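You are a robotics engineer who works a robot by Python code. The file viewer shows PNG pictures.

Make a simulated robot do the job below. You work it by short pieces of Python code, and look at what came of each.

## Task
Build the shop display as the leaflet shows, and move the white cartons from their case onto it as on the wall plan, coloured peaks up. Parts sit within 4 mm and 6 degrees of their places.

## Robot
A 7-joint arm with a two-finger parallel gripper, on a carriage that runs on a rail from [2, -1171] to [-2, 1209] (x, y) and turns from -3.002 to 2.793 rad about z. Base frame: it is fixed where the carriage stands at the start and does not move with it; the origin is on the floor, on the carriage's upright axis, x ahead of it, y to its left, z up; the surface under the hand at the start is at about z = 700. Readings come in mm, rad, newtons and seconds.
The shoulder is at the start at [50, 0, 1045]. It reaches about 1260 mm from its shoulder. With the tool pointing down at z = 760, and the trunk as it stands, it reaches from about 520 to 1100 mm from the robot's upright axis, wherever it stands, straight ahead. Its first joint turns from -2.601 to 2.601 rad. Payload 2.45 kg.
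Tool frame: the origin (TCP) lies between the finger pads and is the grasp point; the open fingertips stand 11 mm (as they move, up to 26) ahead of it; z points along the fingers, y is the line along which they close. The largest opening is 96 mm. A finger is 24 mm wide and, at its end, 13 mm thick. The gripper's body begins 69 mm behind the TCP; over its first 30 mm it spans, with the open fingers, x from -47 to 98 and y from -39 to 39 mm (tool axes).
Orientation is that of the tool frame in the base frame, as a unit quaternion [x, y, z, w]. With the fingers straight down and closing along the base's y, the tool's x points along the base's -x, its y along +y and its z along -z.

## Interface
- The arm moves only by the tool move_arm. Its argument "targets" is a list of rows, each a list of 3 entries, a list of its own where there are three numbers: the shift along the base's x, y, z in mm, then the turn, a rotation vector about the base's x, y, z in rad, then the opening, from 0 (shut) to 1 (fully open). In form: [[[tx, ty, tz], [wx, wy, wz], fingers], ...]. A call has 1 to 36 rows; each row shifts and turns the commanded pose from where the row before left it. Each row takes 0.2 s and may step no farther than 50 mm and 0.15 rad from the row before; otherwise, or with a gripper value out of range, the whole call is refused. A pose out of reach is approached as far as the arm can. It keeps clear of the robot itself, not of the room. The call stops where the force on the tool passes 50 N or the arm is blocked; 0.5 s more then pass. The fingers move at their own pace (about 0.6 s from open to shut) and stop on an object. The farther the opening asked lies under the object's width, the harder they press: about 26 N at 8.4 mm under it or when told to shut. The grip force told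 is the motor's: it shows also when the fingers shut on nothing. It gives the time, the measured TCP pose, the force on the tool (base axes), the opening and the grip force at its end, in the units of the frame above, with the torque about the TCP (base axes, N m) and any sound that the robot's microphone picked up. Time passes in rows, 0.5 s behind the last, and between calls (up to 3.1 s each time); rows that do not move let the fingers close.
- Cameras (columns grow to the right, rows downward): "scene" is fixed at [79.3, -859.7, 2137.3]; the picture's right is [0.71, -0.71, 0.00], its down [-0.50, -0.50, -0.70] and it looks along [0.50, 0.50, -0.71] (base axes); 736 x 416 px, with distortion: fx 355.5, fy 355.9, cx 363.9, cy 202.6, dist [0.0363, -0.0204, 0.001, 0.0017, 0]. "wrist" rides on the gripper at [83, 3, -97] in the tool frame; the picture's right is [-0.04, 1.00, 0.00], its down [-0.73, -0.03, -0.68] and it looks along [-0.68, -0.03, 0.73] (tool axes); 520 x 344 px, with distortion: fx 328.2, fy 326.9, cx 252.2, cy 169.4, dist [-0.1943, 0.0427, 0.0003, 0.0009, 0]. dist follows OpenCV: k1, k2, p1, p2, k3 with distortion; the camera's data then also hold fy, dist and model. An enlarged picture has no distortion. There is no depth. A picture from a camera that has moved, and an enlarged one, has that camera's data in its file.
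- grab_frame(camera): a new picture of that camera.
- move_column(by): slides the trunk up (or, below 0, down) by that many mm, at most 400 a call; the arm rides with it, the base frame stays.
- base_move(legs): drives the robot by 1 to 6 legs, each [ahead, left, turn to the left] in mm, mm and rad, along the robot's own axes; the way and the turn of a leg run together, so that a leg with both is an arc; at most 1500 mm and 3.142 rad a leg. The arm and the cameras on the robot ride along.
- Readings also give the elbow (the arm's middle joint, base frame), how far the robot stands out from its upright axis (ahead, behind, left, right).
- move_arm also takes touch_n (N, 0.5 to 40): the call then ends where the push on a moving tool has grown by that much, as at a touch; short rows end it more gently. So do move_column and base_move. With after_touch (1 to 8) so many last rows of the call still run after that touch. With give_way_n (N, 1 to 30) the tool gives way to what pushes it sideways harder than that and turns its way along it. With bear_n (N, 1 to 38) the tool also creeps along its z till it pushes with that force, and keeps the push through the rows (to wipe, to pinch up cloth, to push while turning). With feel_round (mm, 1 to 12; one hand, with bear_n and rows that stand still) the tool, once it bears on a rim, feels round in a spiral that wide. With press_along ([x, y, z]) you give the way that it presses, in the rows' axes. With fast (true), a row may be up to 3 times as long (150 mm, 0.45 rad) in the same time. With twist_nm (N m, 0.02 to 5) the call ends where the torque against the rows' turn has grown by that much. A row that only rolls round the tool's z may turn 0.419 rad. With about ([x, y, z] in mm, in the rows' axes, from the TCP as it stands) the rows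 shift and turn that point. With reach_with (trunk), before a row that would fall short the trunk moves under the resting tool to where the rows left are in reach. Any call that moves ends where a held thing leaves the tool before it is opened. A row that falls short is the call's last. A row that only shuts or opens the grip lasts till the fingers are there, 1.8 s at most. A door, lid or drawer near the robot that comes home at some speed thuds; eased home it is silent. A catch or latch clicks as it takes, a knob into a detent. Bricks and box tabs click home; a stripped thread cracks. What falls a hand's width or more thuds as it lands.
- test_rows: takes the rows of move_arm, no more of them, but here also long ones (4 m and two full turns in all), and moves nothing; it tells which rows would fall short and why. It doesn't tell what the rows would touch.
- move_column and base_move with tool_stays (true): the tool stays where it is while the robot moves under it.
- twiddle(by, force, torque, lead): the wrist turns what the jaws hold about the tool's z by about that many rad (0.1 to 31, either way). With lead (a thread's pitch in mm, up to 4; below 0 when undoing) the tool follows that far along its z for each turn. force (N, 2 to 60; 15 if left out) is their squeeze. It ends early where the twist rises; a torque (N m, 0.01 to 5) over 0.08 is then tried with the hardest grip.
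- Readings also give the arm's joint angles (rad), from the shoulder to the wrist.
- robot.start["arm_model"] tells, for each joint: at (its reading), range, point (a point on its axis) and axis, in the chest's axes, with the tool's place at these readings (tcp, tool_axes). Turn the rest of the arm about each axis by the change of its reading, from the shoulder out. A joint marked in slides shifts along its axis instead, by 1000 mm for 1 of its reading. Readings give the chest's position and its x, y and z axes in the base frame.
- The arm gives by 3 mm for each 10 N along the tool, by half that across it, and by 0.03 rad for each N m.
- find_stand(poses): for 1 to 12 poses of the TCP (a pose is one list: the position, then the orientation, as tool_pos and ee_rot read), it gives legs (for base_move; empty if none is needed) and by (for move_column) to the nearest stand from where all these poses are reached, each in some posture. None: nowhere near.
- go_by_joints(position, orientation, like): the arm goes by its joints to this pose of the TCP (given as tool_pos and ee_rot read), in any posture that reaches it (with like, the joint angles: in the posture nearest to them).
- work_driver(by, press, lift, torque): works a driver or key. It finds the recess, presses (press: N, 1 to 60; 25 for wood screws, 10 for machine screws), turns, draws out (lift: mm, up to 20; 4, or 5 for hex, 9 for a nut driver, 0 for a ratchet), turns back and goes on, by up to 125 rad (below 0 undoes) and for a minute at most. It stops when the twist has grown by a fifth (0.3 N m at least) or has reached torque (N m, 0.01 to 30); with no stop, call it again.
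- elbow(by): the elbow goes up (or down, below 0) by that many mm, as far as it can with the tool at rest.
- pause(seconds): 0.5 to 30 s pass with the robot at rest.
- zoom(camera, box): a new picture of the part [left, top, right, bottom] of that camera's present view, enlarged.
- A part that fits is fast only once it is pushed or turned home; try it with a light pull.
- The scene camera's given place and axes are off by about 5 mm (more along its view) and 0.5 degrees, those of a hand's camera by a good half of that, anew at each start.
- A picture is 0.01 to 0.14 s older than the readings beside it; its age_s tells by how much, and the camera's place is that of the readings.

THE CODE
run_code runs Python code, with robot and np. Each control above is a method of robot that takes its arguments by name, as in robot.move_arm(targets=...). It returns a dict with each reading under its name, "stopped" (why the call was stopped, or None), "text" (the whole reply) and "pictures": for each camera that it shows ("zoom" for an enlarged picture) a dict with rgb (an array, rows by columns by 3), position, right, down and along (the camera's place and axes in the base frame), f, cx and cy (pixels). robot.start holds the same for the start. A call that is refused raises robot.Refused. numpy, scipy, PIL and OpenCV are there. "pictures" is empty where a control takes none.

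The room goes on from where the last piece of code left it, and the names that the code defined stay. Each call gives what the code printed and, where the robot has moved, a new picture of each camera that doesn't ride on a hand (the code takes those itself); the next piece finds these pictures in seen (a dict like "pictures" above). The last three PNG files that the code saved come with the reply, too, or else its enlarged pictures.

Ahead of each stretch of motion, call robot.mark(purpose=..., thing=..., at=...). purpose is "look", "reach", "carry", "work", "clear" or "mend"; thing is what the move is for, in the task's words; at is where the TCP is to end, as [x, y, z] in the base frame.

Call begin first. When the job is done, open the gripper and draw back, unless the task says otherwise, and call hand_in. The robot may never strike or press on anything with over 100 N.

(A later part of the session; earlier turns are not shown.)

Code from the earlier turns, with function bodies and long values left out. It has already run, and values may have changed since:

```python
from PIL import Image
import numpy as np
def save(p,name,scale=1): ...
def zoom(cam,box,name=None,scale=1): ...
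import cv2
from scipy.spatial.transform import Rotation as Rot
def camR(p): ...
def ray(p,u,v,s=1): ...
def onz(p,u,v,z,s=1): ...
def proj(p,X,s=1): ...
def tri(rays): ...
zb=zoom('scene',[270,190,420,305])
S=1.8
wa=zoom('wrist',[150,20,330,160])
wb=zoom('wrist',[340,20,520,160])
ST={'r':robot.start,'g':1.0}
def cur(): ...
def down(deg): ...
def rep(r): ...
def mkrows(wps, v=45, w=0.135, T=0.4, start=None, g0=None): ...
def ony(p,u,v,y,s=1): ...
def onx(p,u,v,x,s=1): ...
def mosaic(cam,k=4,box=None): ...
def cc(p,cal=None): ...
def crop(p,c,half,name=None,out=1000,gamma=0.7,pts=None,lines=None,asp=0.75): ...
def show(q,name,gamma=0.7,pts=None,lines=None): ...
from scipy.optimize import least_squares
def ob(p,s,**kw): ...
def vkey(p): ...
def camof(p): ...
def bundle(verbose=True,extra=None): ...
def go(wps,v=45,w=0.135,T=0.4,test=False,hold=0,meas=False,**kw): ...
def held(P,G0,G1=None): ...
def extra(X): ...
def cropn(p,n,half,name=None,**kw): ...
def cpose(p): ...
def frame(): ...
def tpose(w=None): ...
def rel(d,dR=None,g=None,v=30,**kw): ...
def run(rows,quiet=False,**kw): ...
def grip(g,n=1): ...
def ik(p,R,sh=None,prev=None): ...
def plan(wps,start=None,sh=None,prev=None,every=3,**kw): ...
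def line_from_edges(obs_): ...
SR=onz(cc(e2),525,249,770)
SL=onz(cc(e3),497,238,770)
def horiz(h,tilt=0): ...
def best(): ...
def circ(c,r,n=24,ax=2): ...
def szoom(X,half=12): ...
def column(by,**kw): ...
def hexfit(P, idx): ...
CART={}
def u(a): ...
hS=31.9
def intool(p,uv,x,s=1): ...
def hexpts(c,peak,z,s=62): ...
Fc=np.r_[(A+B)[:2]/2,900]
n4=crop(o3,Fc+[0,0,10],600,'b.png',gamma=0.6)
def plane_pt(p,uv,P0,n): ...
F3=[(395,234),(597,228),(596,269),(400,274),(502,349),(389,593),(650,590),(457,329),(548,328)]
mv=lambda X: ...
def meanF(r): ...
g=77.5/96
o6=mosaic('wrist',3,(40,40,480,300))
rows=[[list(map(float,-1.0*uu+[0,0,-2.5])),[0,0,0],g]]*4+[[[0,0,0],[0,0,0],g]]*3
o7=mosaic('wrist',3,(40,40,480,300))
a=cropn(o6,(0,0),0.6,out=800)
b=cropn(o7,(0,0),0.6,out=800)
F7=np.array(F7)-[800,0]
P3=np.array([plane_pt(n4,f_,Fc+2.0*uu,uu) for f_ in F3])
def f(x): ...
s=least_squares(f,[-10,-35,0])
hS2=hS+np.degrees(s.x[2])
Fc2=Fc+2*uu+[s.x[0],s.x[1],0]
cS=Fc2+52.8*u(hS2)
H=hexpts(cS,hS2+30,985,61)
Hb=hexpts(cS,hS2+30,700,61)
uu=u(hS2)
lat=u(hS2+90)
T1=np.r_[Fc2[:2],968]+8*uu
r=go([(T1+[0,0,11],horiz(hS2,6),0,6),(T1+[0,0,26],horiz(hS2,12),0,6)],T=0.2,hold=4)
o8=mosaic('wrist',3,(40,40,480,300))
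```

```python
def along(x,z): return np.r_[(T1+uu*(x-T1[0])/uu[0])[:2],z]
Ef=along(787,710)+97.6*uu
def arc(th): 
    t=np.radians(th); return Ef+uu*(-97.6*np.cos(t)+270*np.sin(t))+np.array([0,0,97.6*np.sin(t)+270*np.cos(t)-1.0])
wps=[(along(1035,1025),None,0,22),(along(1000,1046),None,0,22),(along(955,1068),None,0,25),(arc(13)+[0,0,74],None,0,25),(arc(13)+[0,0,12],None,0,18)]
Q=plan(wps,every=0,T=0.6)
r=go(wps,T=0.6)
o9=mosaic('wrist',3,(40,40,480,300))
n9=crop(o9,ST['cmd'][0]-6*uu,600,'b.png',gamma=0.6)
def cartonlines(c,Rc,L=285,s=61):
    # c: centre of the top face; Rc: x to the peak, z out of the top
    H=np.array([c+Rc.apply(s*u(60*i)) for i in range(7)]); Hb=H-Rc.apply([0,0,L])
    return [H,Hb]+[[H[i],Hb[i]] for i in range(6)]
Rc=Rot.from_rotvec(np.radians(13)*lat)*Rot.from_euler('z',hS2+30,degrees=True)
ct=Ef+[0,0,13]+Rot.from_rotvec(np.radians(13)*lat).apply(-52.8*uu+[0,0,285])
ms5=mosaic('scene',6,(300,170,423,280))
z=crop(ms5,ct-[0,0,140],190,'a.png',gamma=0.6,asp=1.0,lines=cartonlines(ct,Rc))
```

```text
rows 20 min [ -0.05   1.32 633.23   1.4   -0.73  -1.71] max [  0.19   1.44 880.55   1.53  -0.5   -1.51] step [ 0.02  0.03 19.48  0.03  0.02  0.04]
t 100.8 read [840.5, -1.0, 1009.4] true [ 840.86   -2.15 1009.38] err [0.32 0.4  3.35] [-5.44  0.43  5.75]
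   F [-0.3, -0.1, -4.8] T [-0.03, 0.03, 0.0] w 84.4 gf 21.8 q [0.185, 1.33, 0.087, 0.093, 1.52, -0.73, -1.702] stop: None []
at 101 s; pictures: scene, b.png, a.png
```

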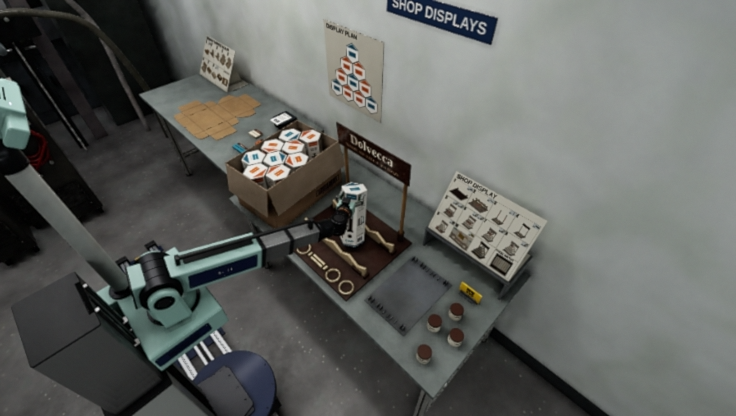

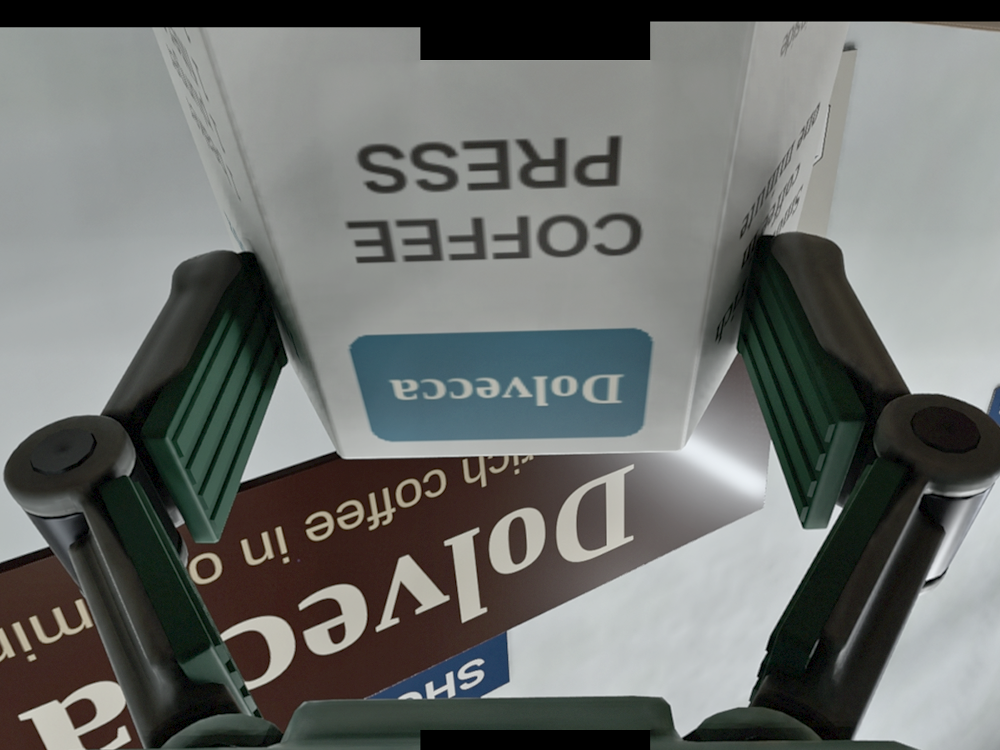

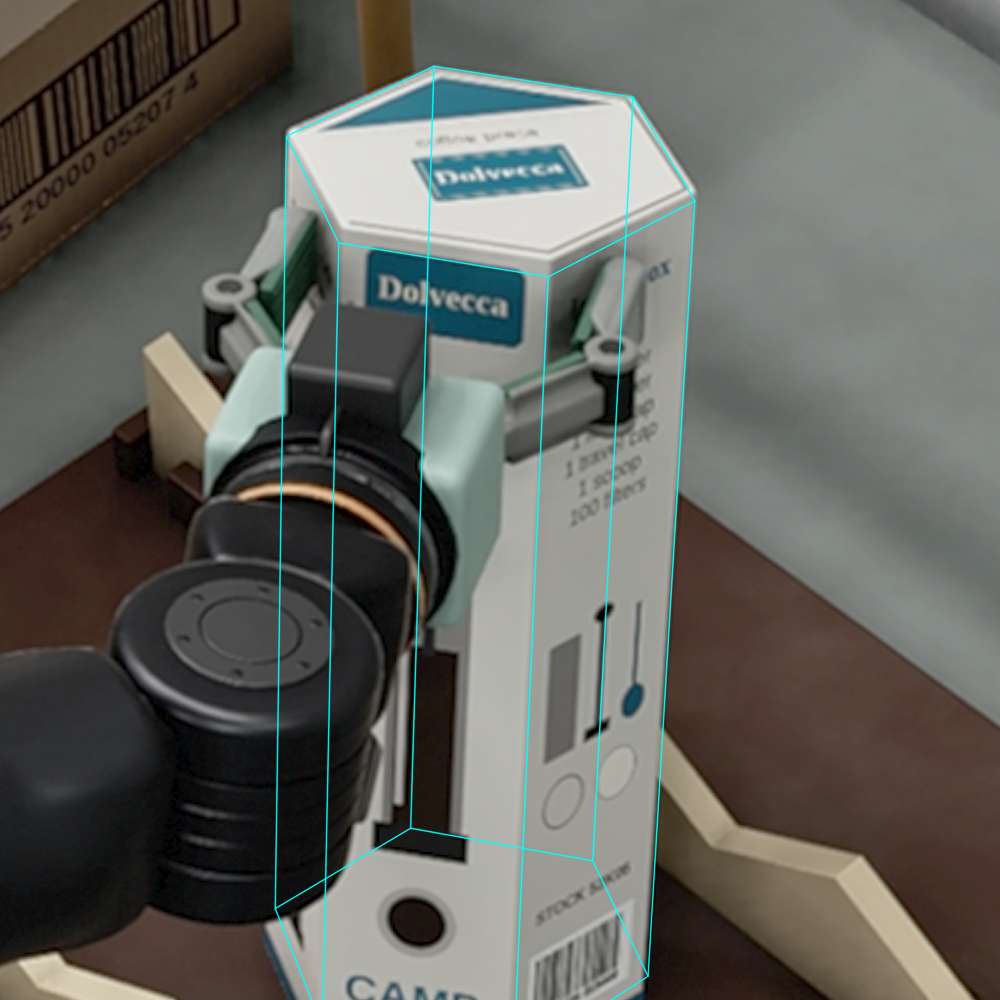

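```python
def sync(dp,dr=(0,0,0)): ST['cmd']=(ST['cmd'][0]+np.array(dp,float),Rot.from_rotvec(np.array(dr)*1e-3)*ST['cmd'][1])
sync([0.5,1,2.3],[-3,0,3])
Ef=Ef-4*uu
wps=[(arc(14)+[0,0,0.5],horiz(hS2,12),0,12)]+[(arc(t)+[0,0,1.0],horiz(hS2,max(t-1,0)),0,14) for t in (10.5,7,3.5,0.3)]
r=go(wps,T=0.3,hold=2); print(meanF(r))
ms5=mosaic('scene',6,(300,170,423,280))
cS=Ef-52.8*uu
z=crop(ms5,cS+[0,0,140],210,'a.png',gamma=0.6,asp=1.0,lines=cartonlines(cS+[0,0,285],Rot.from_euler('z',hS2+30,degrees=True)))
```

```text
t 102.9 read [782.7, -38.2, 988.8] true [781.9 -40.  987.9] err [-2.91 -2.42  7.39] [  5.11 -12.32  -8.47]
   F [-2.4, -4.1, 14.7] T [-0.08, -0.28, -0.08] w 84.4 gf 21.5 q [0.271, 1.199, 0.073, 0.079, 1.909, -0.89, -2.07] stop: None []
['mean force: [-2.64, -5.27, 15.12]']
at 103 s; pictures: scene, a.png
```

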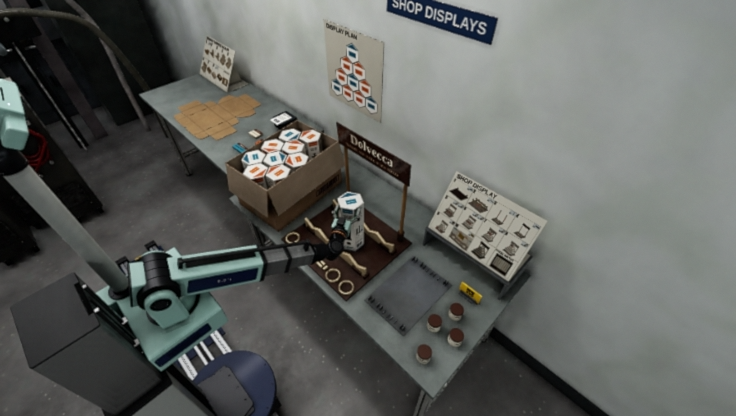

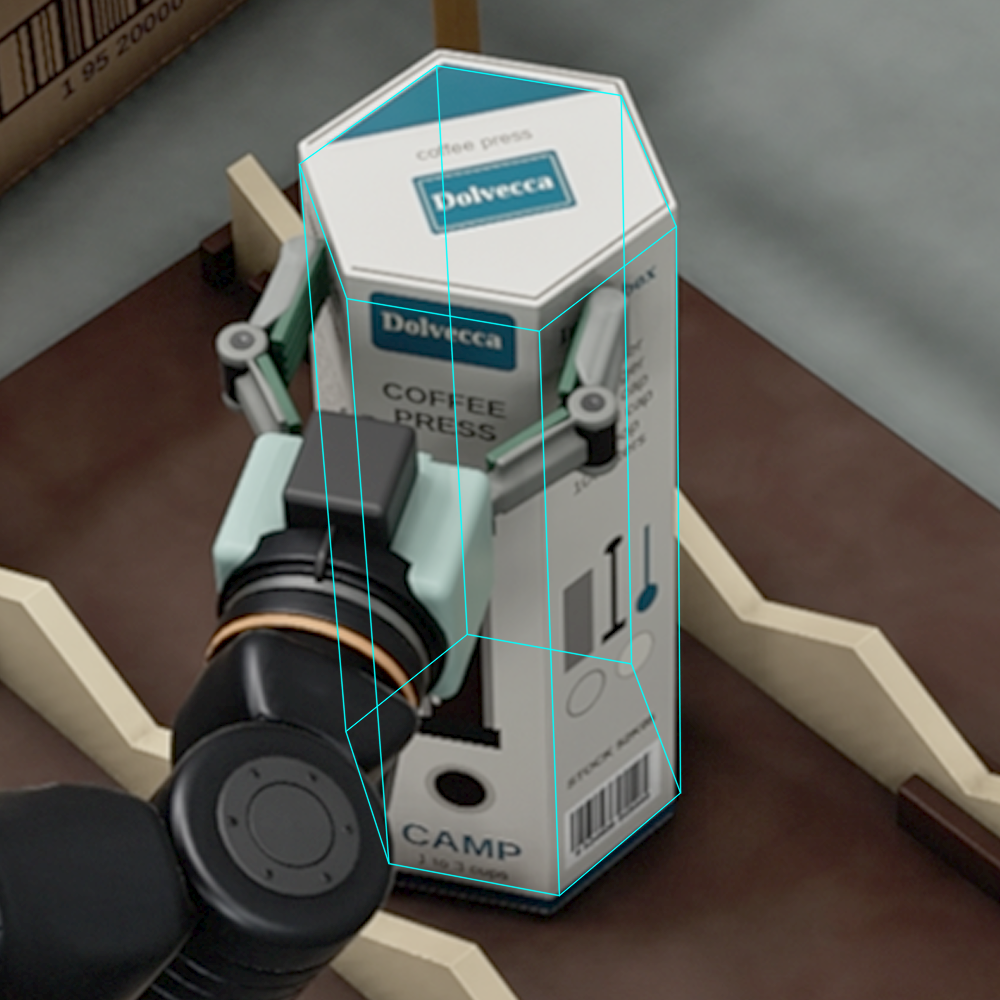

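```python
p,R=ST['cmd']
r=go([(p-19*uu+[0,0,0.5],None,0,10)],T=0.2,hold=2); print(meanF(r))
if abs(r['contact_force'][2])<9:
    robot.mark(purpose='clear',thing='lone blue carton',at=list(map(float,ST['cmd'][0]-30*uu)))
    r=grip(1.0)
ms5=mosaic('scene',6,(300,170,423,280))
cS=cS-17*uu
s1=crop(ms5,cS+[0,0,140],210,'a.png',gamma=0.6,asp=1.0,lines=cartonlines(cS+[0,0,285],Rot.from_euler('z',hS2+30,degrees=True)))
s2=crop(ms5,cS+[0,0,285],110,'b.png',gamma=0.8)
```

```text
t 104.5 read [768.3, -47.3, 984.9] true [767.93 -47.04 983.08] err [-0.8   0.65  2.07] [-0.92 -4.14 -0.64]
   F [1.9, -0.4, 4.3] T [0.06, -0.04, -0.03] w 83.6 gf 25.1 q [0.293, 1.19, 0.068, 0.073, 1.888, -0.916, -2.065] stop: None []
['mean force: [1.65, -0.08, 4.1]']
t 106.7 read [769.0, -46.8, 989.9] true [768.08 -45.99 987.57] err [-0.64  1.69  6.56] [-2.26 -0.47 -1.17]
   F [-0.4, 1.1, 0.5] T [0.03, 0.02, -0.02] w 96.4 gf 0.1 q [0.293, 1.199, 0.068, 0.073, 1.876, -0.911, -2.051] stop: None []
at 107 s; pictures: scene, a.png, b.png
```

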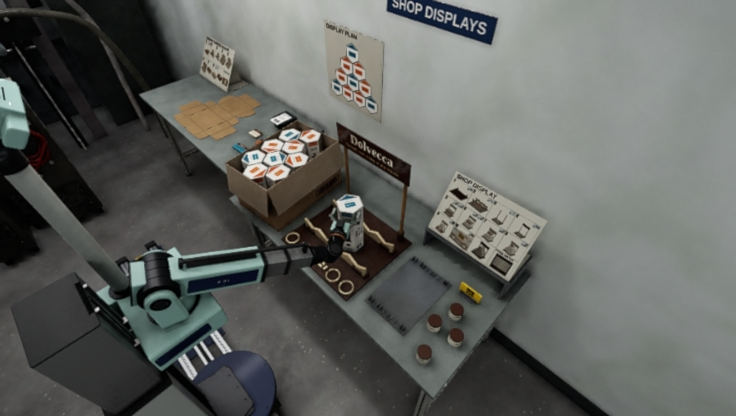

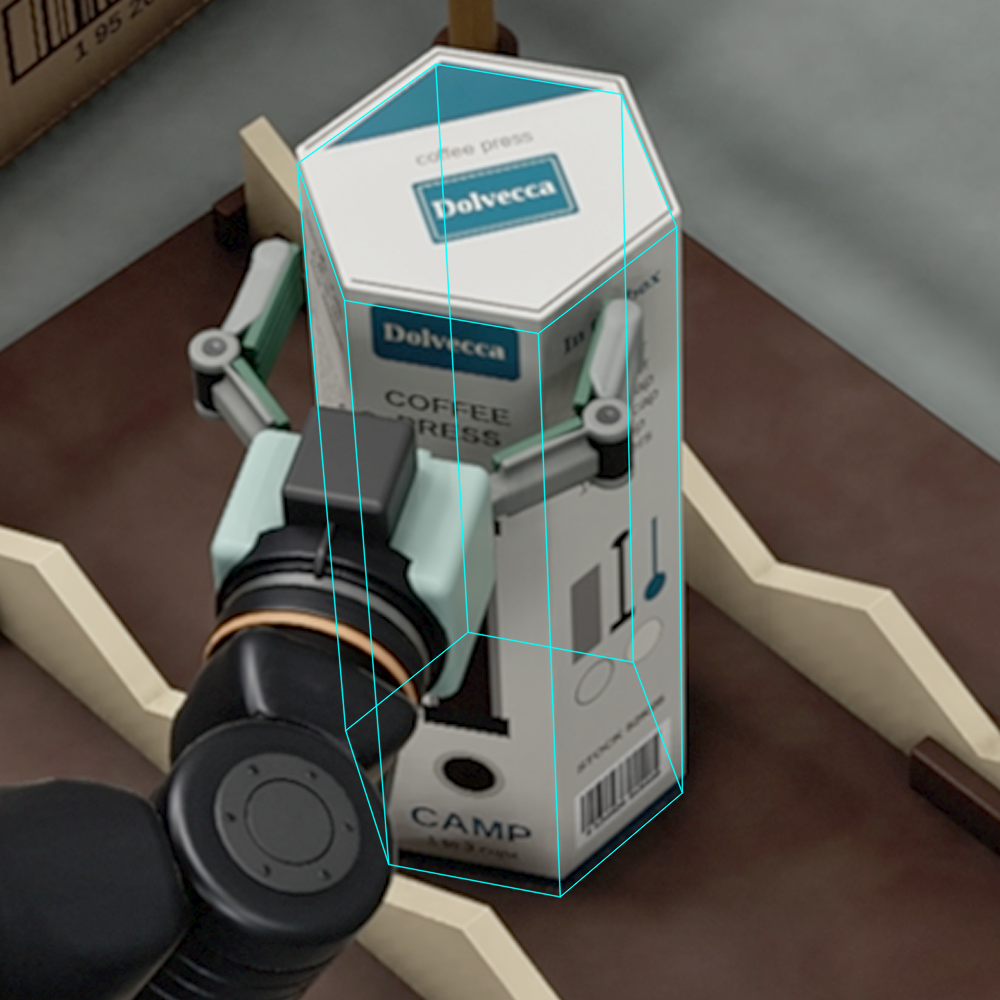

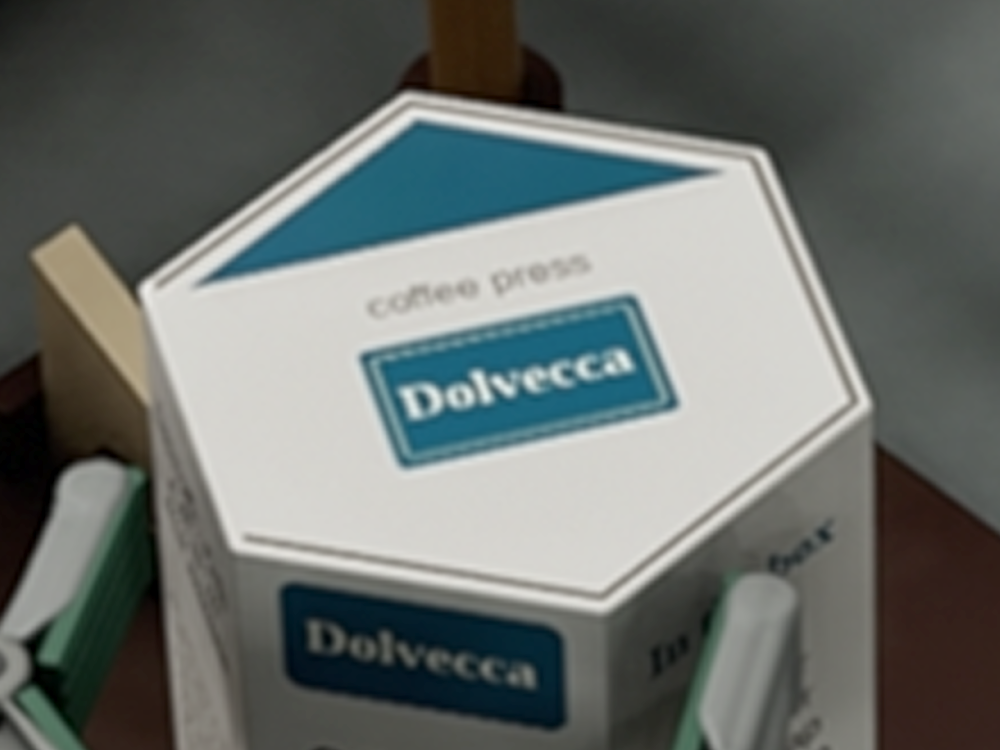

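```python
P=[onz(cc(s2),*v,995) for v in [(405,88),(765,146),(875,408),(608,613),(232,551),(137,292)]]; x,e=hexfit(P,range(6)); print(x[:3],np.degrees(x[3]),e)
CART['S']=dict(c=x[:2],peak=np.degrees(x[3]),col='b',top=995)
for k in CART: CART[k].setdefault('top',990)
def resync(gain=None):
    p1,R1=cur(); p2,R2=tpose(); p=(p1+p2)/2; R=Rot.concatenate([R1,R2]).mean()
    dp=p-ST['cmd'][0]; dr=(R*ST['cmd'][1].inv()).as_rotvec()*1e3
    gn=gain or (0.9 if np.linalg.norm(dp)>3 else 0.4); sync(dp*gn,dr*(gain or 0.4)); print('resync',dp,dr)
resync()
LEN=285.; SIDE=61.; APO=SIDE*np.sqrt(3)/2
def rz(a): return Rot.from_euler('z',a,degrees=True)
def ry(a): return Rot.from_euler('y',a,degrees=True)
def rx(a): return Rot.from_euler('x',a,degrees=True)
class Conv:
    def __init__(s,V):
        from scipy.spatial import ConvexHull
        V=np.array(V,float); h=ConvexHull(V); s.E=np.unique(np.round(h.equations,5),axis=0); s.V=V
        ed={tuple(sorted((a,b))) for t in h.simplices for a,b in((t[0],t[1]),(t[1],t[2]),(t[0],t[2]))}
        s.P=np.vstack([np.linspace(V[a],V[b],max(2,int(np.linalg.norm(V[a]-V[b])/7)+1)) for a,b in ed])
    def sd(s,X): return (X@s.E[:,:3].T+s.E[:,3]).max(1)
def box(x0,x1,y0,y1,z0,z1): return [[x,y,z] for x in(x0,x1) for y in(y0,y1) for z in(z0,z1)]
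HEXV=np.array([SIDE*u(60*i)+[0,0,z] for i in range(6) for z in(0,-LEN)]); HEX=Conv(HEXV)
def cpose_stand(k): c=CART[k]; return np.r_[c['c'],c['top']],rz(c['peak'])
YC=12.0; PITCH=109.3; XF=676.5; Z0=799.0
OB={}
for nm,x0 in(('fr',723.6),('br',914.2)):
    for i in range(5):
        y=YC+(i-2)*PITCH; ys=[(yy,zz) for yy,zz in((y-PITCH/2,738),(y,769.5),(y+PITCH/2,738)) if abs(yy-YC)<2.1*PITCH]
        OB[nm+str(i)]=Conv([[x0+d,yy,z] for d in(-6,6) for yy,zz in ys for z in(710,zz)])
OB['board']=Conv(box(585,1033,-233,257,690,710)); OB['rings']=Conv(box(595,665,-225,250,710,722))
for nm,s_ in(('poleR',SR),('poleL',SL)):
    OB[nm]=Conv(box(s_[0]-9,s_[0]+9,s_[1]-9,s_[1]+9,710,1150)); OB['sock'+nm]=Conv(box(s_[0]-17,s_[0]+17,s_[1]-17,s_[1]+17,710,770))
OB['header']=Conv(box(980,1016,-209,233,1110,1230))
CO=np.array([826.6,497.8,0]); CA=6.3
def casept(p): return CO+rz(CA).apply(p)
HX,HY=247.,158.5
def ztip(w): return -20+np.sqrt(46**2-(w/2-14.1)**2)
def handparts(w):
    zt=ztip(w); out={}
    for s,nm in((1,'p'),(-1,'m')):
        out['fing'+nm]=Conv(box(-11.5,11.5,s*w/2,s*(w/2+13),zt-38,zt))
        out['link'+nm]=Conv(box(-14,14,s*(w/2+4),s*(w/2+20),zt-52,zt-37)+box(-14,14,s*18,s*35,-70,-62))
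    out['body']=Conv(box(-47,30,-42,42,-130,-66)); out['cam']=Conv(box(66,106,-20,22,-120,-78))
    out['wrist']=Conv([np.r_[(62*u(a))[:2],z] for a in range(0,360,45) for z in(-160,-275)])
    return out
_HP={}
def HP(w):
    w=int(round(w))
    if w not in _HP: _HP[w]=handparts(w)
    return _HP[w]
def gap(body,pose,ob):
    X=pose[1].apply(body.P)+pose[0]; d=ob.sd(X).min()
    if d>60: return d
    return min(d,body.sd(pose[1].inv().apply(ob.P-pose[0])).min())
def obstacles(skip=()):
    o=dict(OB)
    for k,c in CART.items():
        if k in skip: continue
        p,R=c['pose'] if 'pose' in c else cpose_stand(k)
        o[k]=Conv(R.apply(HEXV)+p)
    return o
def check(path,rel=None,w=None,skip=(),lim=15,sh=None):
    o=obstacles(skip); res={}
    sh=np.array(ST['r']['chest position'])+[50,0,0] if sh is None else sh
    for i,b in enumerate(path):
        T=(b[:3],Rot.from_quat(b[3:7])); items=[(n,h,T) for n,h in HP(w or max(b[7]*96,1)).items()]
        if rel: items.append(('CARTON',HEX,(T[0]+T[1].apply(rel[0]),T[1]*rel[1])))
        wcn=T[0]-216.6*T[1].as_matrix()[:,2]; arm=np.linspace(sh,wcn,40)
        for on,ob in o.items():
            ds=[(n,gap(h,ps,ob)) for n,h,ps in items]+[('arm',ob.sd(arm).min()-60)]
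            for n,d in ds:
                if d<lim and d<res.get((n,on),(1e9,))[0]: res[(n,on)]=(round(float(d),1),i)
    print('close:',sorted([(v[0],v[1],k) for k,v in res.items()]))
    return res
def grasp_rel(n,flip=False,dT=41.5,h=19.):
    # tool pose in the carton frame; n = shared face's angle from the peak; tool x points out along n (flip: inward)
    R=down(n+180) if not flip else down(n)
    return dT*u(n)+[0,0,-h],R
def mul(A,B): return A[0]+A[1].apply(B[0]),A[1]*B[1]
def inv(A): return -A[1].inv().apply(A[0]),A[1].inv()
# case rim, in the case's own axes
for X in ([599.28,313.95,995.66],[1088.42,361.52,1001.41],[562.24,628.89,997.37]): print(rz(-CA).apply(np.array(X)-CO))
for k in CART: print(k,rz(-CA).apply(np.r_[CART[k]['c'],0]-CO)[:2])
# leaflet: from above
lf=zoom('scene',[480,240,530,290]); lf['cam']='scene'
lf2=crop(lf,(lf['rgb'].shape[1]/2,lf['rgb'].shape[0]/2),200,'a.png',out=1300,asp=0.9,gamma=0.55)
```

```text
[812.12 -19.12  62.44] 62.64907460770662 0.9850580265350288
resync [-0.18  1.29  7.73] [-2.49 -0.63 -1.86]
[-246.12 -157.79  995.66]
[ 245.28 -164.19 1001.41]
[-248.38  159.31  997.37]
L1 [-127.12   91.73]
L2 [ 0.9  93.48]
L3 [126.33  94.12]
M1 [-188.58   -0.41]
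M2 [-63.04  -0.53]
M3 [63.07  0.06]
M4 [190.17   1.57]
R1 [-125.61  -93.2 ]
R2 [  1.29 -92.92]
S [ -71.12 -512.21]
at 107 s; pictures: a.png
```

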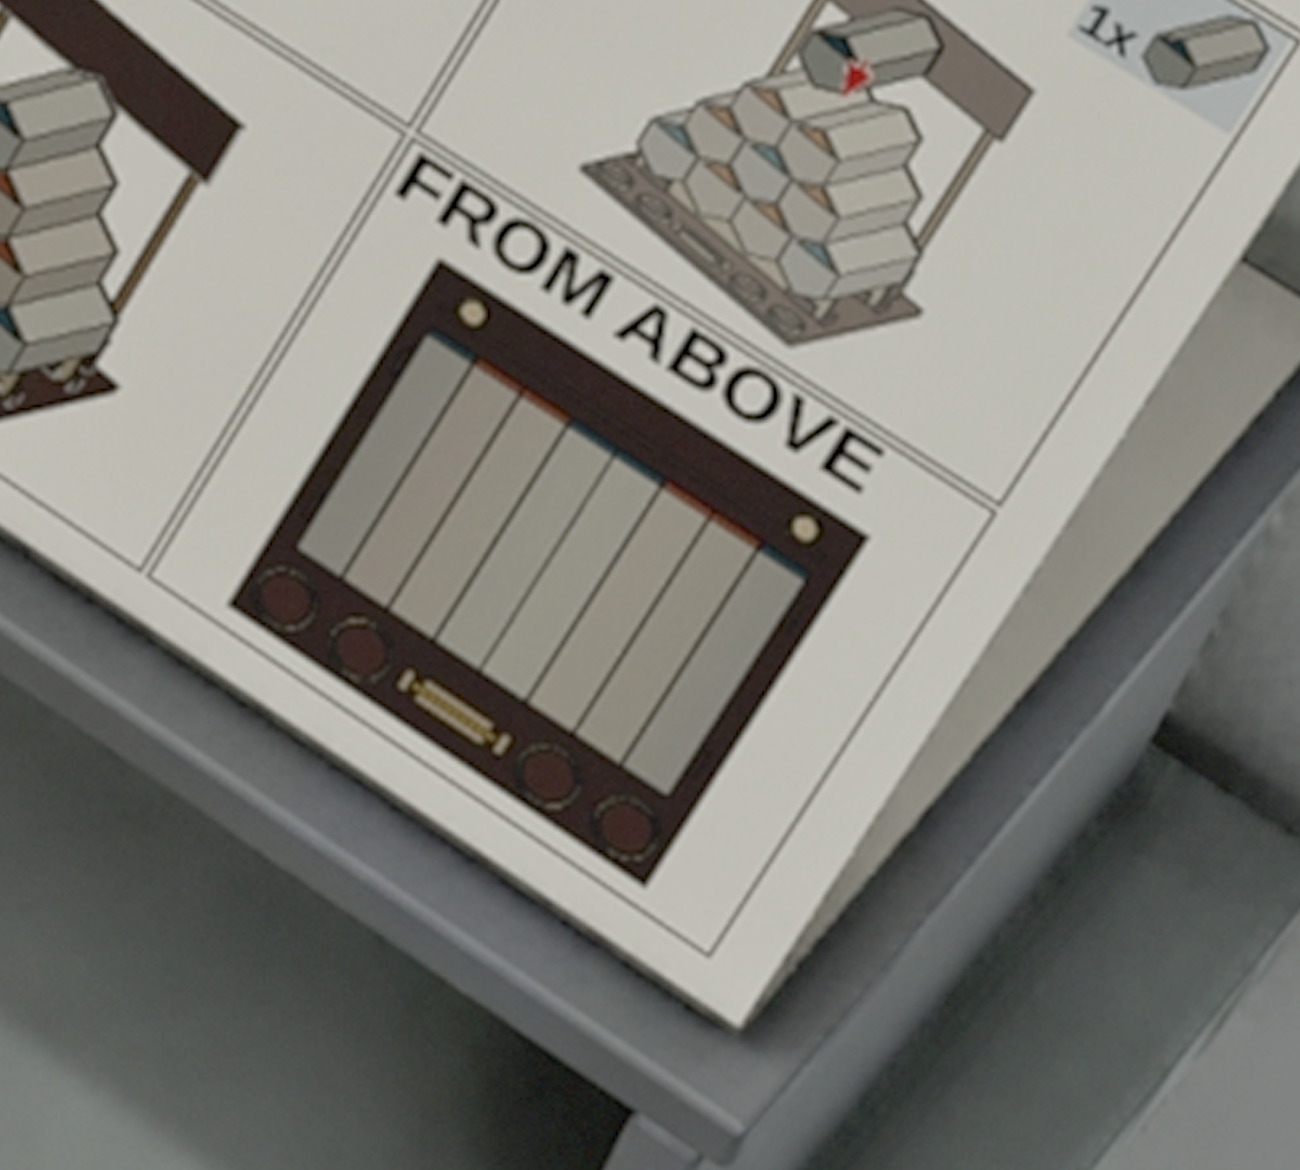

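```python
print([onz(cc(zb),*uv,710,S) for uv in [(246,316),(669,713),(1099,342)]],onz(cc(wb),437,488,710,S),onz(cc(wa),237,501,710,S))
print('rings',[onz(cc(zb),*uv,718,S) for uv in [(320,311),(392,377),(583,552),(669,632)]])
xf,xb=586.0,1031.0
Hm=cv2.getPerspectiveTransform(np.float32([(440,260),(867,539),(647,885),(230,604)]),np.float32([(xb,256.5),(xb,-232.5),(xf,-232.5),(xf,256.5)]))
pts=dict(fl=(297,548),fr=(668,797),fm=(479,671),bl=(429,331),br=(808,574),bm=(618,449),sl=(472,312),sr=(804,529),r1=(287,598),r2=(359,649),r3=(548,776),r4=(624,828),card=(455,711))
for k,v in pts.items(): print(k,cv2.perspectiveTransform(np.float32([[v]]),Hm)[0,0])
```

```text
[array([577.23, 255.36, 710.  ]), array([ 579.35, -230.95,  710.  ]), array([1030.23, -231.37,  710.  ])] [1028.91  257.99  710.  ] [1028.44 -230.82  710.  ]
rings [array([618.29, 212.48, 718.  ]), array([618.49, 121.89, 718.  ]), array([619.03, -97.79, 718.  ]), array([ 618.61, -188.73,  718.  ])]
fl [679.69 228.86]
fr [ 679.15 -204.36]
fm [678.64  14.21]
bl [959.64 229.51]
br [ 964.94 -203.2 ]
bm [965.18  13.62]
sl [1002.69  203.43]
sr [1003.02 -177.21]
r1 [627.18 211.53]
r2 [624.76 124.97]
r3 [624.78 -96.24]
r4 [ 623.94 -184.69]
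card [627.08  13.46]
at 107 s; pictures: none, as the robot has not moved
```

```python
SIDE=62.; APO=SIDE*np.sqrt(3)/2; Z0=800.
HEXV=np.array([SIDE*u(60*i)+[0,0,z] for i in range(6) for z in(0,-LEN)]); HEX=Conv(HEXV)
def cbox(x0,x1,y0,y1,z0,z1): return Conv([casept(p) for p in box(x0,x1,y0,y1,z0,z1)])
CO=np.array([826.6,497.8,0])
OB['wN']=cbox(-251,-247,-163,163,700,998);OB['wF']=cbox(247,251,-163,163,700,998);OB['wR']=cbox(-251,251,-163,-159,700,998);OB['wL']=cbox(-251,251,159,163,700,998)
OB['flapR']=Conv([casept([x,y,z]) for x in(-251,251) for y,z in((-163,998),(-163,840),(-205,840))]); OB['flapN']=Conv([casept([x,y,z]) for y in(-163,163) for x,z in((-251,998),(-251,840),(-293,840))])
G=grasp_rel(-90); TG=mul(cpose_stand('S'),G); print(TG[0],(TG[1]*down(0).inv()).as_rotvec(degrees=True))
p,R=ST['cmd']
wps=[(p-22*uu+[0,0,25],horiz(hS2+5,5),1.0,30),([775,-50,1075],horiz(85,50),1.0),(TG[0]+[0,0,85],TG[1],1.0),(TG[0]+[0,0,50],None,1.0,25)]
Q=plan(wps,every=3); _=check(ST['path'])
```

```text
[848.98 -38.19 976.  ] [  0.     0.   152.65]
[769. -47. 988.] [  0.29   1.2  600.13   1.88  -0.91  -2.05]
[ 753.  -57. 1019.] [  0.35   1.31 597.72   1.52  -1.05  -1.81]
[ 761.  -54. 1041.] [  0.34   1.46 646.38   1.14  -1.31  -1.66]
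[ 770.  -52. 1064.] [  0.3    1.57 706.31   0.84  -1.58  -1.65]
[ 786.  -48. 1073.] [  0.23   1.63 757.1    0.6   -1.75  -1.82]
[ 808.  -45. 1069.] [  0.16   1.65 786.27   0.39  -1.78  -2.13]
[ 830.  -41. 1065.] [  0.1    1.66 801.23   0.17  -1.74  -2.45]
[ 848.  -38. 1049.] [  0.05   1.64 802.22   0.01  -1.65  -2.7 ]
[ 849.  -38. 1026.] [  0.05   1.62 800.75   0.    -1.62  -2.71]
rows 23 min [  0.05   1.2  592.02   0.    -1.78  -2.71] max [  0.35   1.66 803.46   1.88  -0.91  -1.64] step [ 0.03  0.06 20.55  0.16  0.09  0.11]
close: [(6.4, 0, ('fingp', 'S')), (7.2, 0, ('fingm', 'S'))]
at 107 s; pictures: none, as the robot has not moved
```

```python
robot.mark(purpose='reach',thing='lone blue carton',at=list(map(float,TG[0])))
r=go(wps); resync()
q1=mosaic('wrist',3,(0,0,520,300))
q1c=crop(q1,(q1['rgb'].shape[1]/2,q1['rgb'].shape[0]/2),800,'a.png',out=1300,asp=0.65,gamma=0.8,lines=cartonlines(*cpose_stand('S'),s=62)[:1])
```

```text
t 112.5 read [848.5, -38.4, 1019.6] true [ 848.41  -37.69 1019.24] err [-0.57  0.5  -6.76] [ 0.63 -2.51 -1.44]
   F [0.3, 0.4, -0.1] T [-0.01, 0.02, 0.0] w 96.4 gf 0.0 q [0.049, 1.607, 0.168, 0.173, 0.002, -1.606, -2.712] stop: None []
resync [-0.52  0.15 -6.58] [ 1.05 -2.46 -0.23]
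at 112 s; pictures: scene, a.png
```

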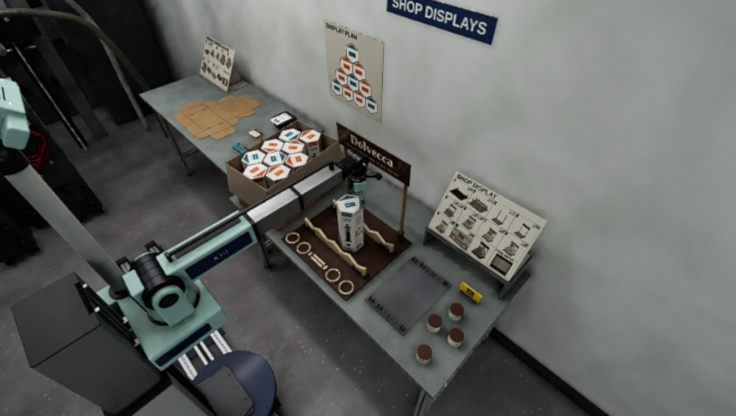

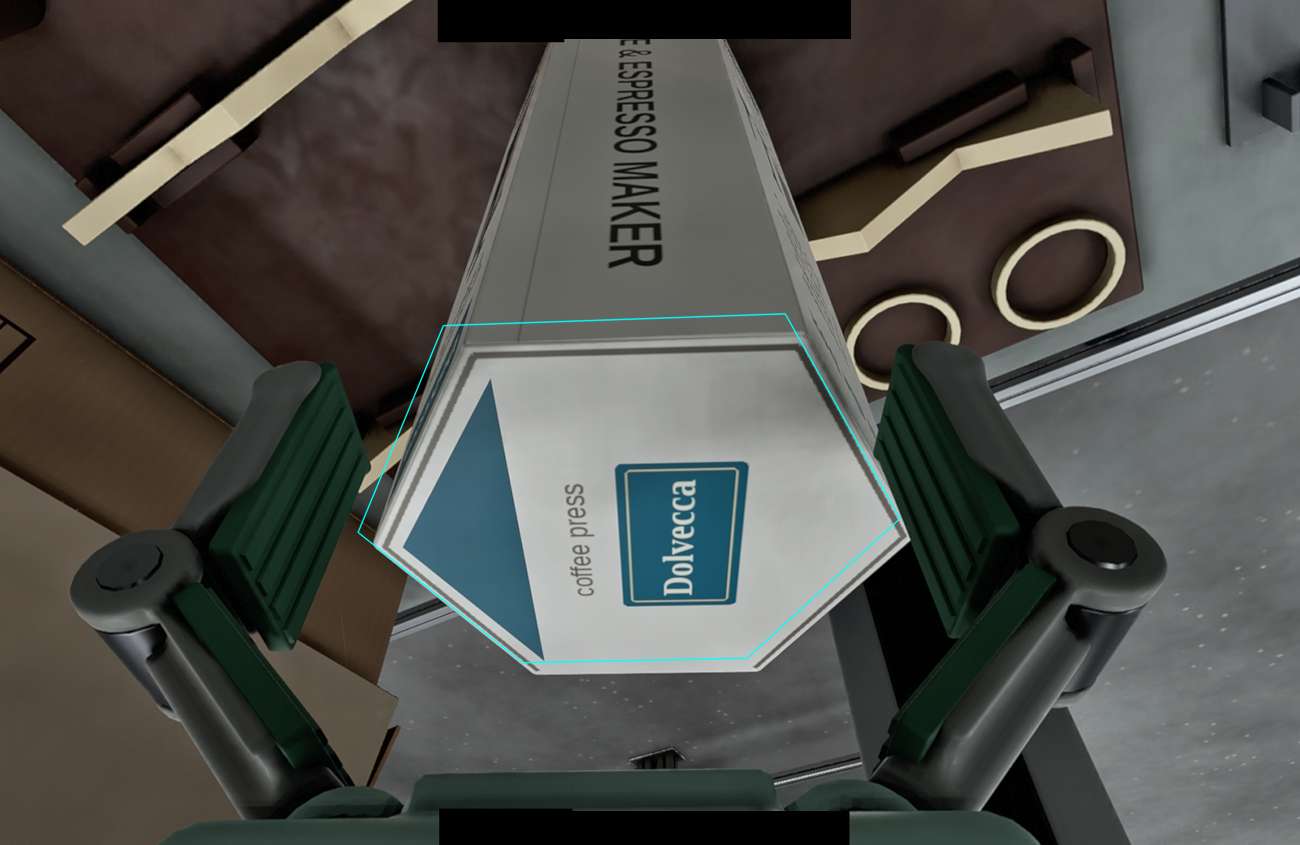

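```python
va=[(375,545),(463,337),(805,332),(910,538),(760,671),(535,674)]; vb=[(405,88),(765,146),(875,408),(608,613),(232,551),(137,292)]
P=[]
for a_,b_ in zip(va,vb):
    X,e=tri([ray(cc(q1c),*a_),ray(cc(s2),*b_)]); P.append(X); print(X,e)
x,e=hexfit(P,range(6)); print(x[:3],np.degrees(x[3]),e)
for zt in (995,997,999):
    x,e=hexfit([onz(cc(q1c),*v,zt) for v in va],range(6)); print(zt,x[:3],np.degrees(x[3]),e)
    x,e=hexfit([onz(cc(s2),*v,zt) for v in vb],range(6)); print(zt,x[:3],np.degrees(x[3]),e)
print('bottom',[onz(cc(s1),*v,710) for v in [(562,878),(686,775)]])
print('check rail',onz(cc(q1c),1108,110,769.5),onz(cc(q1c),1112,134,769.5),onz(cc(q1c),62,227,769.5),onz(cc(q1c),84,246,769.5),'rings',onz(cc(q1c),1060,274,718))
```

```text
[838.17  32.21 999.55] [0.8006868219786549, 0.8006868219786623]
[871.77 -19.48 999.1 ] [0.5314853281515582, 0.5314853281514594]
[842.75 -73.81 998.48] [0.5101434699298004, 0.5101434699298]
[781.05 -75.56 998.59] [1.0491337903830746, 1.0491337903829125]
[747.85 -24.53 998.62] [0.10051904505020252, 0.1005190450500601]
[776.02  30.17 998.1 ] [0.11030942484602149, 0.11030942484603756]
[809.6  -21.83  61.59] 62.36744241223 0.8407699118543945
995 [806.01 -19.86  63.16] 62.11841135465708 1.3199019909738468
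995 [812.12 -19.12  62.44] 62.64907460770662 0.9850580265350288
997 [807.91 -20.9   62.12] 62.11841138507776 1.2982050054841636
997 [810.83 -20.6   62.33] 62.64907461284168 0.9833283853195489
999 [809.81 -21.93  61.09] 62.1184113538857 1.2765079247031395
999 [809.54 -22.08  62.22] 62.64907461980221 0.9815987429367574
bottom [array([784.57, -72.34, 710.  ]), array([845.98, -70.74, 710.  ])]
check rail [ 728.93 -206.29  769.5 ] [ 717.5  -206.54  769.5 ] [917.66 230.22 769.5 ] [906.45 229.88 769.5 ] rings [ 619.58 -189.96  718.  ]
at 112 s; pictures: none, as the robot has not moved
```

```python
LEN=289.; SIDE=61.8; APO=SIDE*np.sqrt(3)/2; XF=818.9-LEN/2; Z0=738+SIDE
HEXV=np.array([SIDE*u(60*i)+[0,0,z] for i in range(6) for z in(0,-LEN)]); HEX=Conv(HEXV)
CART['S'].update(c=np.array([809.6,-21.8]),top=998.7,peak=62.3)
C0=cpose_stand('S'); TG=mul(C0,G)
r=go([(TG[0]+[0,0,32],TG[1],1.0,15),(TG[0],None,1.0,20)],T=0.2)
r=grip(0.0)
def endview(name=None):
    m=mosaic('wrist',3,(60,60,460,300)); return cropn(m,(0,0.05),0.62,name,out=1100,asp=0.68,gamma=0.8)
e0=endview('a.png')
sg=-1
def tilted(C,sg,a):
    # rock about the bottom edge on the side away from the fingers
    E=np.array([0,-sg*APO,-LEN]); Rt=rx(sg*a)
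    return mul(C,(E-Rt.apply(E),Rt))
def swing(beta,sg,al=15,psi=None): return rz(-sg*al if psi is None else psi)*ry(-beta)*rx(sg*al)
def at(Rc,X,local=(-SIDE,0,-LEN)): return np.array(X,float)-Rc.apply(local),Rc
def W(C,v=30,w=0.1,g=0.0): T=mul(C,G); return (T[0],T[1],g,v,w)
YV=YC-1.5*PITCH
C1=tilted(C0,sg,7.5); C2=tilted(C0,sg,15); C3=(C2[0]+[0,0,12],C2[1])
wpsA=[W((C1[0]+[0,0,1],C1[1]),14),W((C2[0]+[0,0,2],C2[1]),14),W(C3,10)]
Q=plan(wpsA,every=0); _=check(ST['path'],inv(G),86,skip=('S',))
```

```text
t 113.7 read [846.9, -41.5, 979.5] true [847.29 -40.06 978.74] err [ 0.95  1.03 -0.96] [ 1.13 -1.76 -3.98]
   F [0.4, -0.7, 0.0] T [-0.01, -0.01, -0.02] w 96.4 gf 0.0 q [0.052, 1.557, 0.168, 0.171, 0.002, -1.555, -2.707] stop: None []
t 114.7 read [847.3, -41.9, 979.4] true [846.87 -40.51 979.36] err [ 0.53  0.58 -0.34] [-0.71 -1.7  -3.45]
   F [1.8, -0.6, 2.8] T [0.0, -0.02, 0.03] w 86.7 gf 25.7 q [0.052, 1.557, 0.168, 0.171, -0.002, -1.555, -2.707] stop: None []
rows 9 min [ -0.03   1.56 682.5   -0.13  -1.56  -2.71] max [  0.05   1.58 797.63   0.    -1.35  -2.62] step [ 0.01  0.01 19.85  0.02  0.04  0.02]
close: [(-0.5, 2, ('CARTON', 'board')), (8.6, 8, ('CARTON', 'fr2'))]
at 115 s; pictures: scene, a.png
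```

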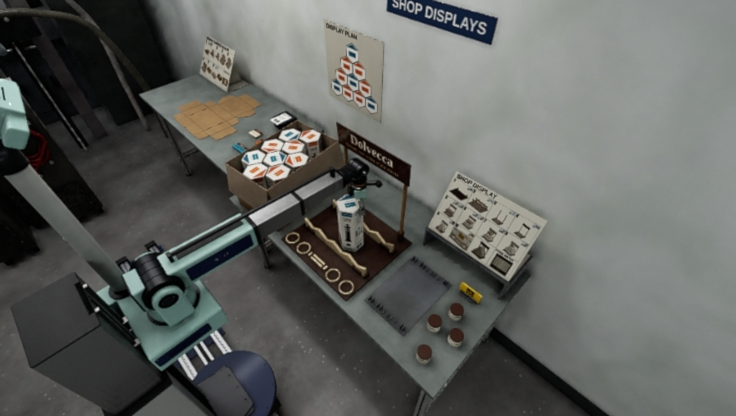

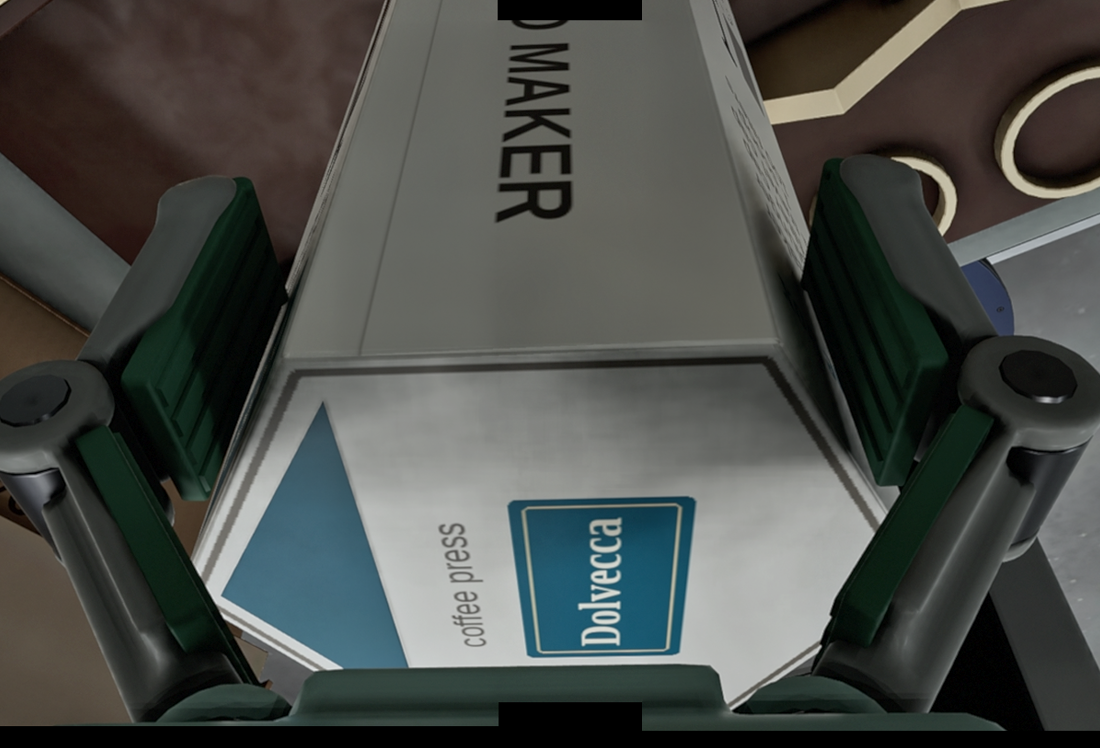

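```python
C3=(C2[0]+[0,0,14],C2[1])
C4=at(swing(0,sg,15,52),[812,-30,796],(0,APO,-LEN))
C5=at(swing(12,sg,15,25),[815,-125,800])
C6=at(swing(35,sg),[865,YV+3,775])
C7=at(swing(60,sg),[925,YV,754])
wpsA=[W((C1[0]+[0,0,1.5],C1[1]),16),W((C2[0]+[0,0,3],C2[1]),16),W((C2[0]+[8,-4,45],C2[1]),20),W(C4,25),W(C5,30),W(C6,30,0.09),W(C7,25,0.07)]
Q=plan(wpsA,every=3); _=check(ST['path'],inv(G),86,skip=('S',),lim=20)
Cf=(np.array([XF,YV,Z0]),ry(-90))
wpsB=[W(at(swing(76,sg),[950,YV,742]),20,0.07),W(at(swing(87,sg),[XF+LEN,YV,742]),15,0.06)]
Q2=plan(wpsB,start=(wpsA[-1][0],wpsA[-1][1]),prev=Q[-1],every=3); _=check(ST['path'],inv(G),86,skip=('S',),lim=20)
```

```text
[846. -41. 980.] [  0.05   1.56 797.63   0.    -1.56  -2.71]
[820. -27. 989.] [  0.02   1.57 748.97  -0.05  -1.47  -2.68]
[ 785.   -9. 1005.] [ -0.02   1.58 687.62  -0.12  -1.36  -2.62]
[ 805.  -24. 1056.] [ -0.01   1.65 709.92  -0.14  -1.43  -2.58]
[ 823.  -57. 1081.] [  0.03   1.68 729.23  -0.15  -1.45  -2.38]
[ 810.  -88. 1079.] [  0.08   1.68 705.97  -0.13  -1.39  -2.13]
[ 784. -119. 1058.] [  0.14   1.64 647.6   -0.06  -1.17  -2.01]
[ 755. -148. 1028.] [  0.22   1.56 585.31   0.04  -0.88  -1.98]
[ 737. -162.  986.] [  0.27   1.42 549.03   0.27  -0.58  -2.15]
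[ 721. -175.  947.] [  0.33   1.28 533.82   0.8   -0.35  -2.64]
[ 720. -176.  943.] [  0.34   1.27 533.36   0.88  -0.34  -2.72]
rows 28 min [ -0.03   1.27 533.36  -0.15  -1.56  -2.72] max [  0.34   1.68 797.63   0.88  -0.34  -1.98] step [ 0.03  0.05 23.99  0.2   0.1   0.19]
close: [(-0.4, 1, ('CARTON', 'board')), (1.8, 24, ('CARTON', 'br1')), (8.8, 5, ('CARTON', 'fr2')), (11.4, 26, ('CARTON', 'br0')), (12.0, 27, ('CARTON', 'poleR')), (18.4, 5, ('CARTON', 'fr1'))]
[ 720. -176.  943.] [  0.34   1.27 533.36   0.88  -0.34  -2.72]
[ 712. -181.  909.] [  0.36   1.16 539.38   1.61  -0.32  -3.42]
[ 701. -188.  859.] [  0.4    1.   566.28   2.27  -0.52  -4.05]
[ 697. -192.  821.] [  0.42   0.9  600.67   2.48  -0.71  -4.22]
[ 697. -193.  818.] [  0.42   0.9  604.21   2.49  -0.73  -4.23]
rows 10 min [  0.34   0.9  533.36   0.88  -0.73  -4.23] max [  0.42   1.27 604.21   2.49  -0.31  -2.72] step [ 0.01  0.06 12.82  0.38  0.08  0.37]
close: [(4.5, 10, ('CARTON', 'br1')), (5.3, 10, ('CARTON', 'br0')), (7.1, 10, ('fingp', 'fr0')), (11.3, 3, ('CARTON', 'poleR')), (12.5, 10, ('CARTON', 'fr1')), (13.4, 10, ('CARTON', 'fr0')), (18.7, 10, ('CARTON', 'sockpoleR'))]
at 115 s; pictures: none, as the robot has not moved
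```

```python
YV=YC+1.5*PITCH
C4=at(swing(0,sg,15,52),[812,30,800],(0,APO,-LEN))
C5=at(swing(12,sg,15,25),[810,160,806])
C6=at(swing(35,sg),[850,YV-3,786])
C7=at(swing(60,sg),[908,YV,760])
wpsA=[W((C1[0]+[0,0,1.5],C1[1]),16),W((C2[0]+[0,0,3],C2[1]),16),W((C2[0]+[10,-4,50],C2[1]),20),W(C4,25),W(C5,30),W(C6,30,0.09),W(C7,25,0.07)]
Q=plan(wpsA,every=3); _=check(ST['path'],inv(G),86,skip=('S',),lim=20)
wpsB=[W(at(swing(76,sg),[945,YV,745]),20,0.07),W(at(swing(87,sg),[XF+LEN,YV,742]),15,0.06)]
Q2=plan(wpsB,start=(wpsA[-1][0],wpsA[-1][1]),prev=Q[-1],every=3); _=check(ST['path'],inv(G),86,skip=('S',),lim=20)
t=go(wpsA+wpsB,test=True)
```

```text
[846. -41. 980.] [  0.05   1.56 797.63   0.    -1.56  -2.71]
[820. -27. 989.] [  0.02   1.57 749.33  -0.05  -1.47  -2.68]
[ 785.   -9. 1004.] [ -0.02   1.58 687.96  -0.12  -1.36  -2.62]
[ 802.   -3. 1056.] [ -0.04   1.65 707.01  -0.14  -1.43  -2.57]
[ 824.   50. 1085.] [ -0.12   1.69 736.14  -0.18  -1.48  -2.27]
[ 809.  138. 1085.] [ -0.24   1.69 727.41  -0.21  -1.46  -1.89]
[ 786.  185. 1074.] [ -0.32   1.67 692.34  -0.25  -1.34  -1.59]
[ 749.  177. 1049.] [ -0.33   1.6  612.17  -0.33  -1.08  -1.37]
[ 727.  166. 1009.] [ -0.34   1.49 555.39  -0.45  -0.79  -1.18]
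[709. 156. 964.] [ -0.33   1.33 520.47  -0.75  -0.48  -0.83]
[703. 152. 949.] [ -0.33   1.27 513.78  -0.97  -0.4   -0.6 ]
rows 29 min [ -0.34   1.27 513.78  -0.97  -1.56  -2.71] max [  0.05   1.69 797.63   0.    -0.4   -0.6 ] step [ 0.04  0.06 27.63  0.15  0.1   0.16]
close: [(-0.4, 1, ('CARTON', 'board')), (6.6, 26, ('CARTON', 'br4')), (8.8, 5, ('CARTON', 'fr2')), (15.0, 28, ('CARTON', 'br3')), (18.3, 28, ('CARTON', 'poleL')), (18.4, 5, ('CARTON', 'fr1'))]
[703. 152. 949.] [ -0.33   1.27 513.78  -0.97  -0.4   -0.6 ]
[700. 146. 912.] [ -0.33   1.15 520.32  -1.64  -0.32   0.1 ]
[697. 139. 860.] [ -0.31   0.98 549.33  -2.42  -0.49   0.92]
[697. 136. 821.] [ -0.31   0.88 585.3   -2.64  -0.68   1.17]
[697. 135. 818.] [ -0.31   0.87 589.05  -2.66  -0.7    1.19]
rows 10 min [ -0.33   0.87 513.78  -2.66  -0.7   -0.6 ] max [ -0.31   1.27 589.05  -0.97  -0.32   1.19] step [ 0.    0.06 13.37  0.38  0.07  0.39]
close: [(4.5, 10, ('CARTON', 'br4')), (5.3, 10, ('CARTON', 'br3')), (7.1, 10, ('fingp', 'fr3')), (12.5, 10, ('CARTON', 'fr4')), (13.4, 10, ('CARTON', 'fr3')), (15.2, 4, ('CARTON', 'poleL')), (19.2, 10, ('CARTON', 'sockpoleL'))]
37 rows
every row is in reach
at 115 s; pictures: scene
```

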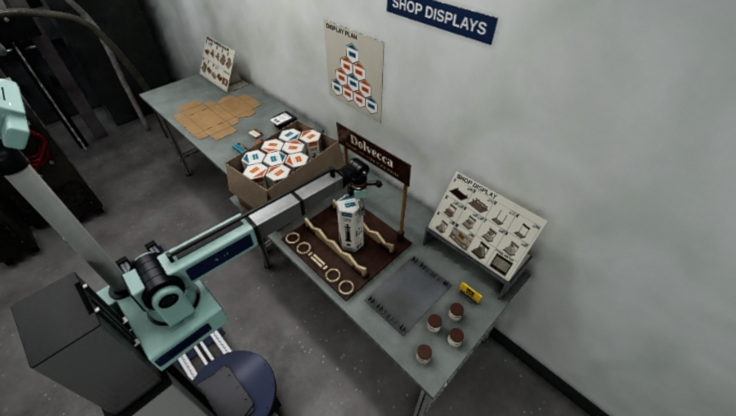

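```python
robot.mark(purpose='carry',thing='blue carton to the left end of the bottom row',at=list(map(float,W((np.array([XF,YV,Z0]),ry(-90)))[0])))
r=go(wpsA[:6],T=0.6)
e1=endview()
Image.fromarray(np.hstack([e0['rgb'],e1['rgb']])).save('a.png')
Cn=mul(best(),inv(G))
ms6=mosaic('scene',6,(280,140,403,270))
s3=crop(ms6,Cn[0]-Cn[1].apply([0,0,140]),230,'b.png',gamma=0.6,asp=0.9,lines=cartonlines(*Cn,L=LEN,s=SIDE))
```

```text
t 120.2 read [741.5, 173.0, 1041.7] true [ 742.11  175.5  1042.55] err [ 1.37  0.98 -1.33] [3.03 5.02 2.48]
   F [-0.2, -0.3, -5.2] T [-0.17, 0.29, -0.05] w 85.4 gf 22.6 q [-0.335, 1.583, 0.065, 0.07, -0.351, -1.023, -1.318] stop: None []
at 120 s; pictures: scene, b.png
```

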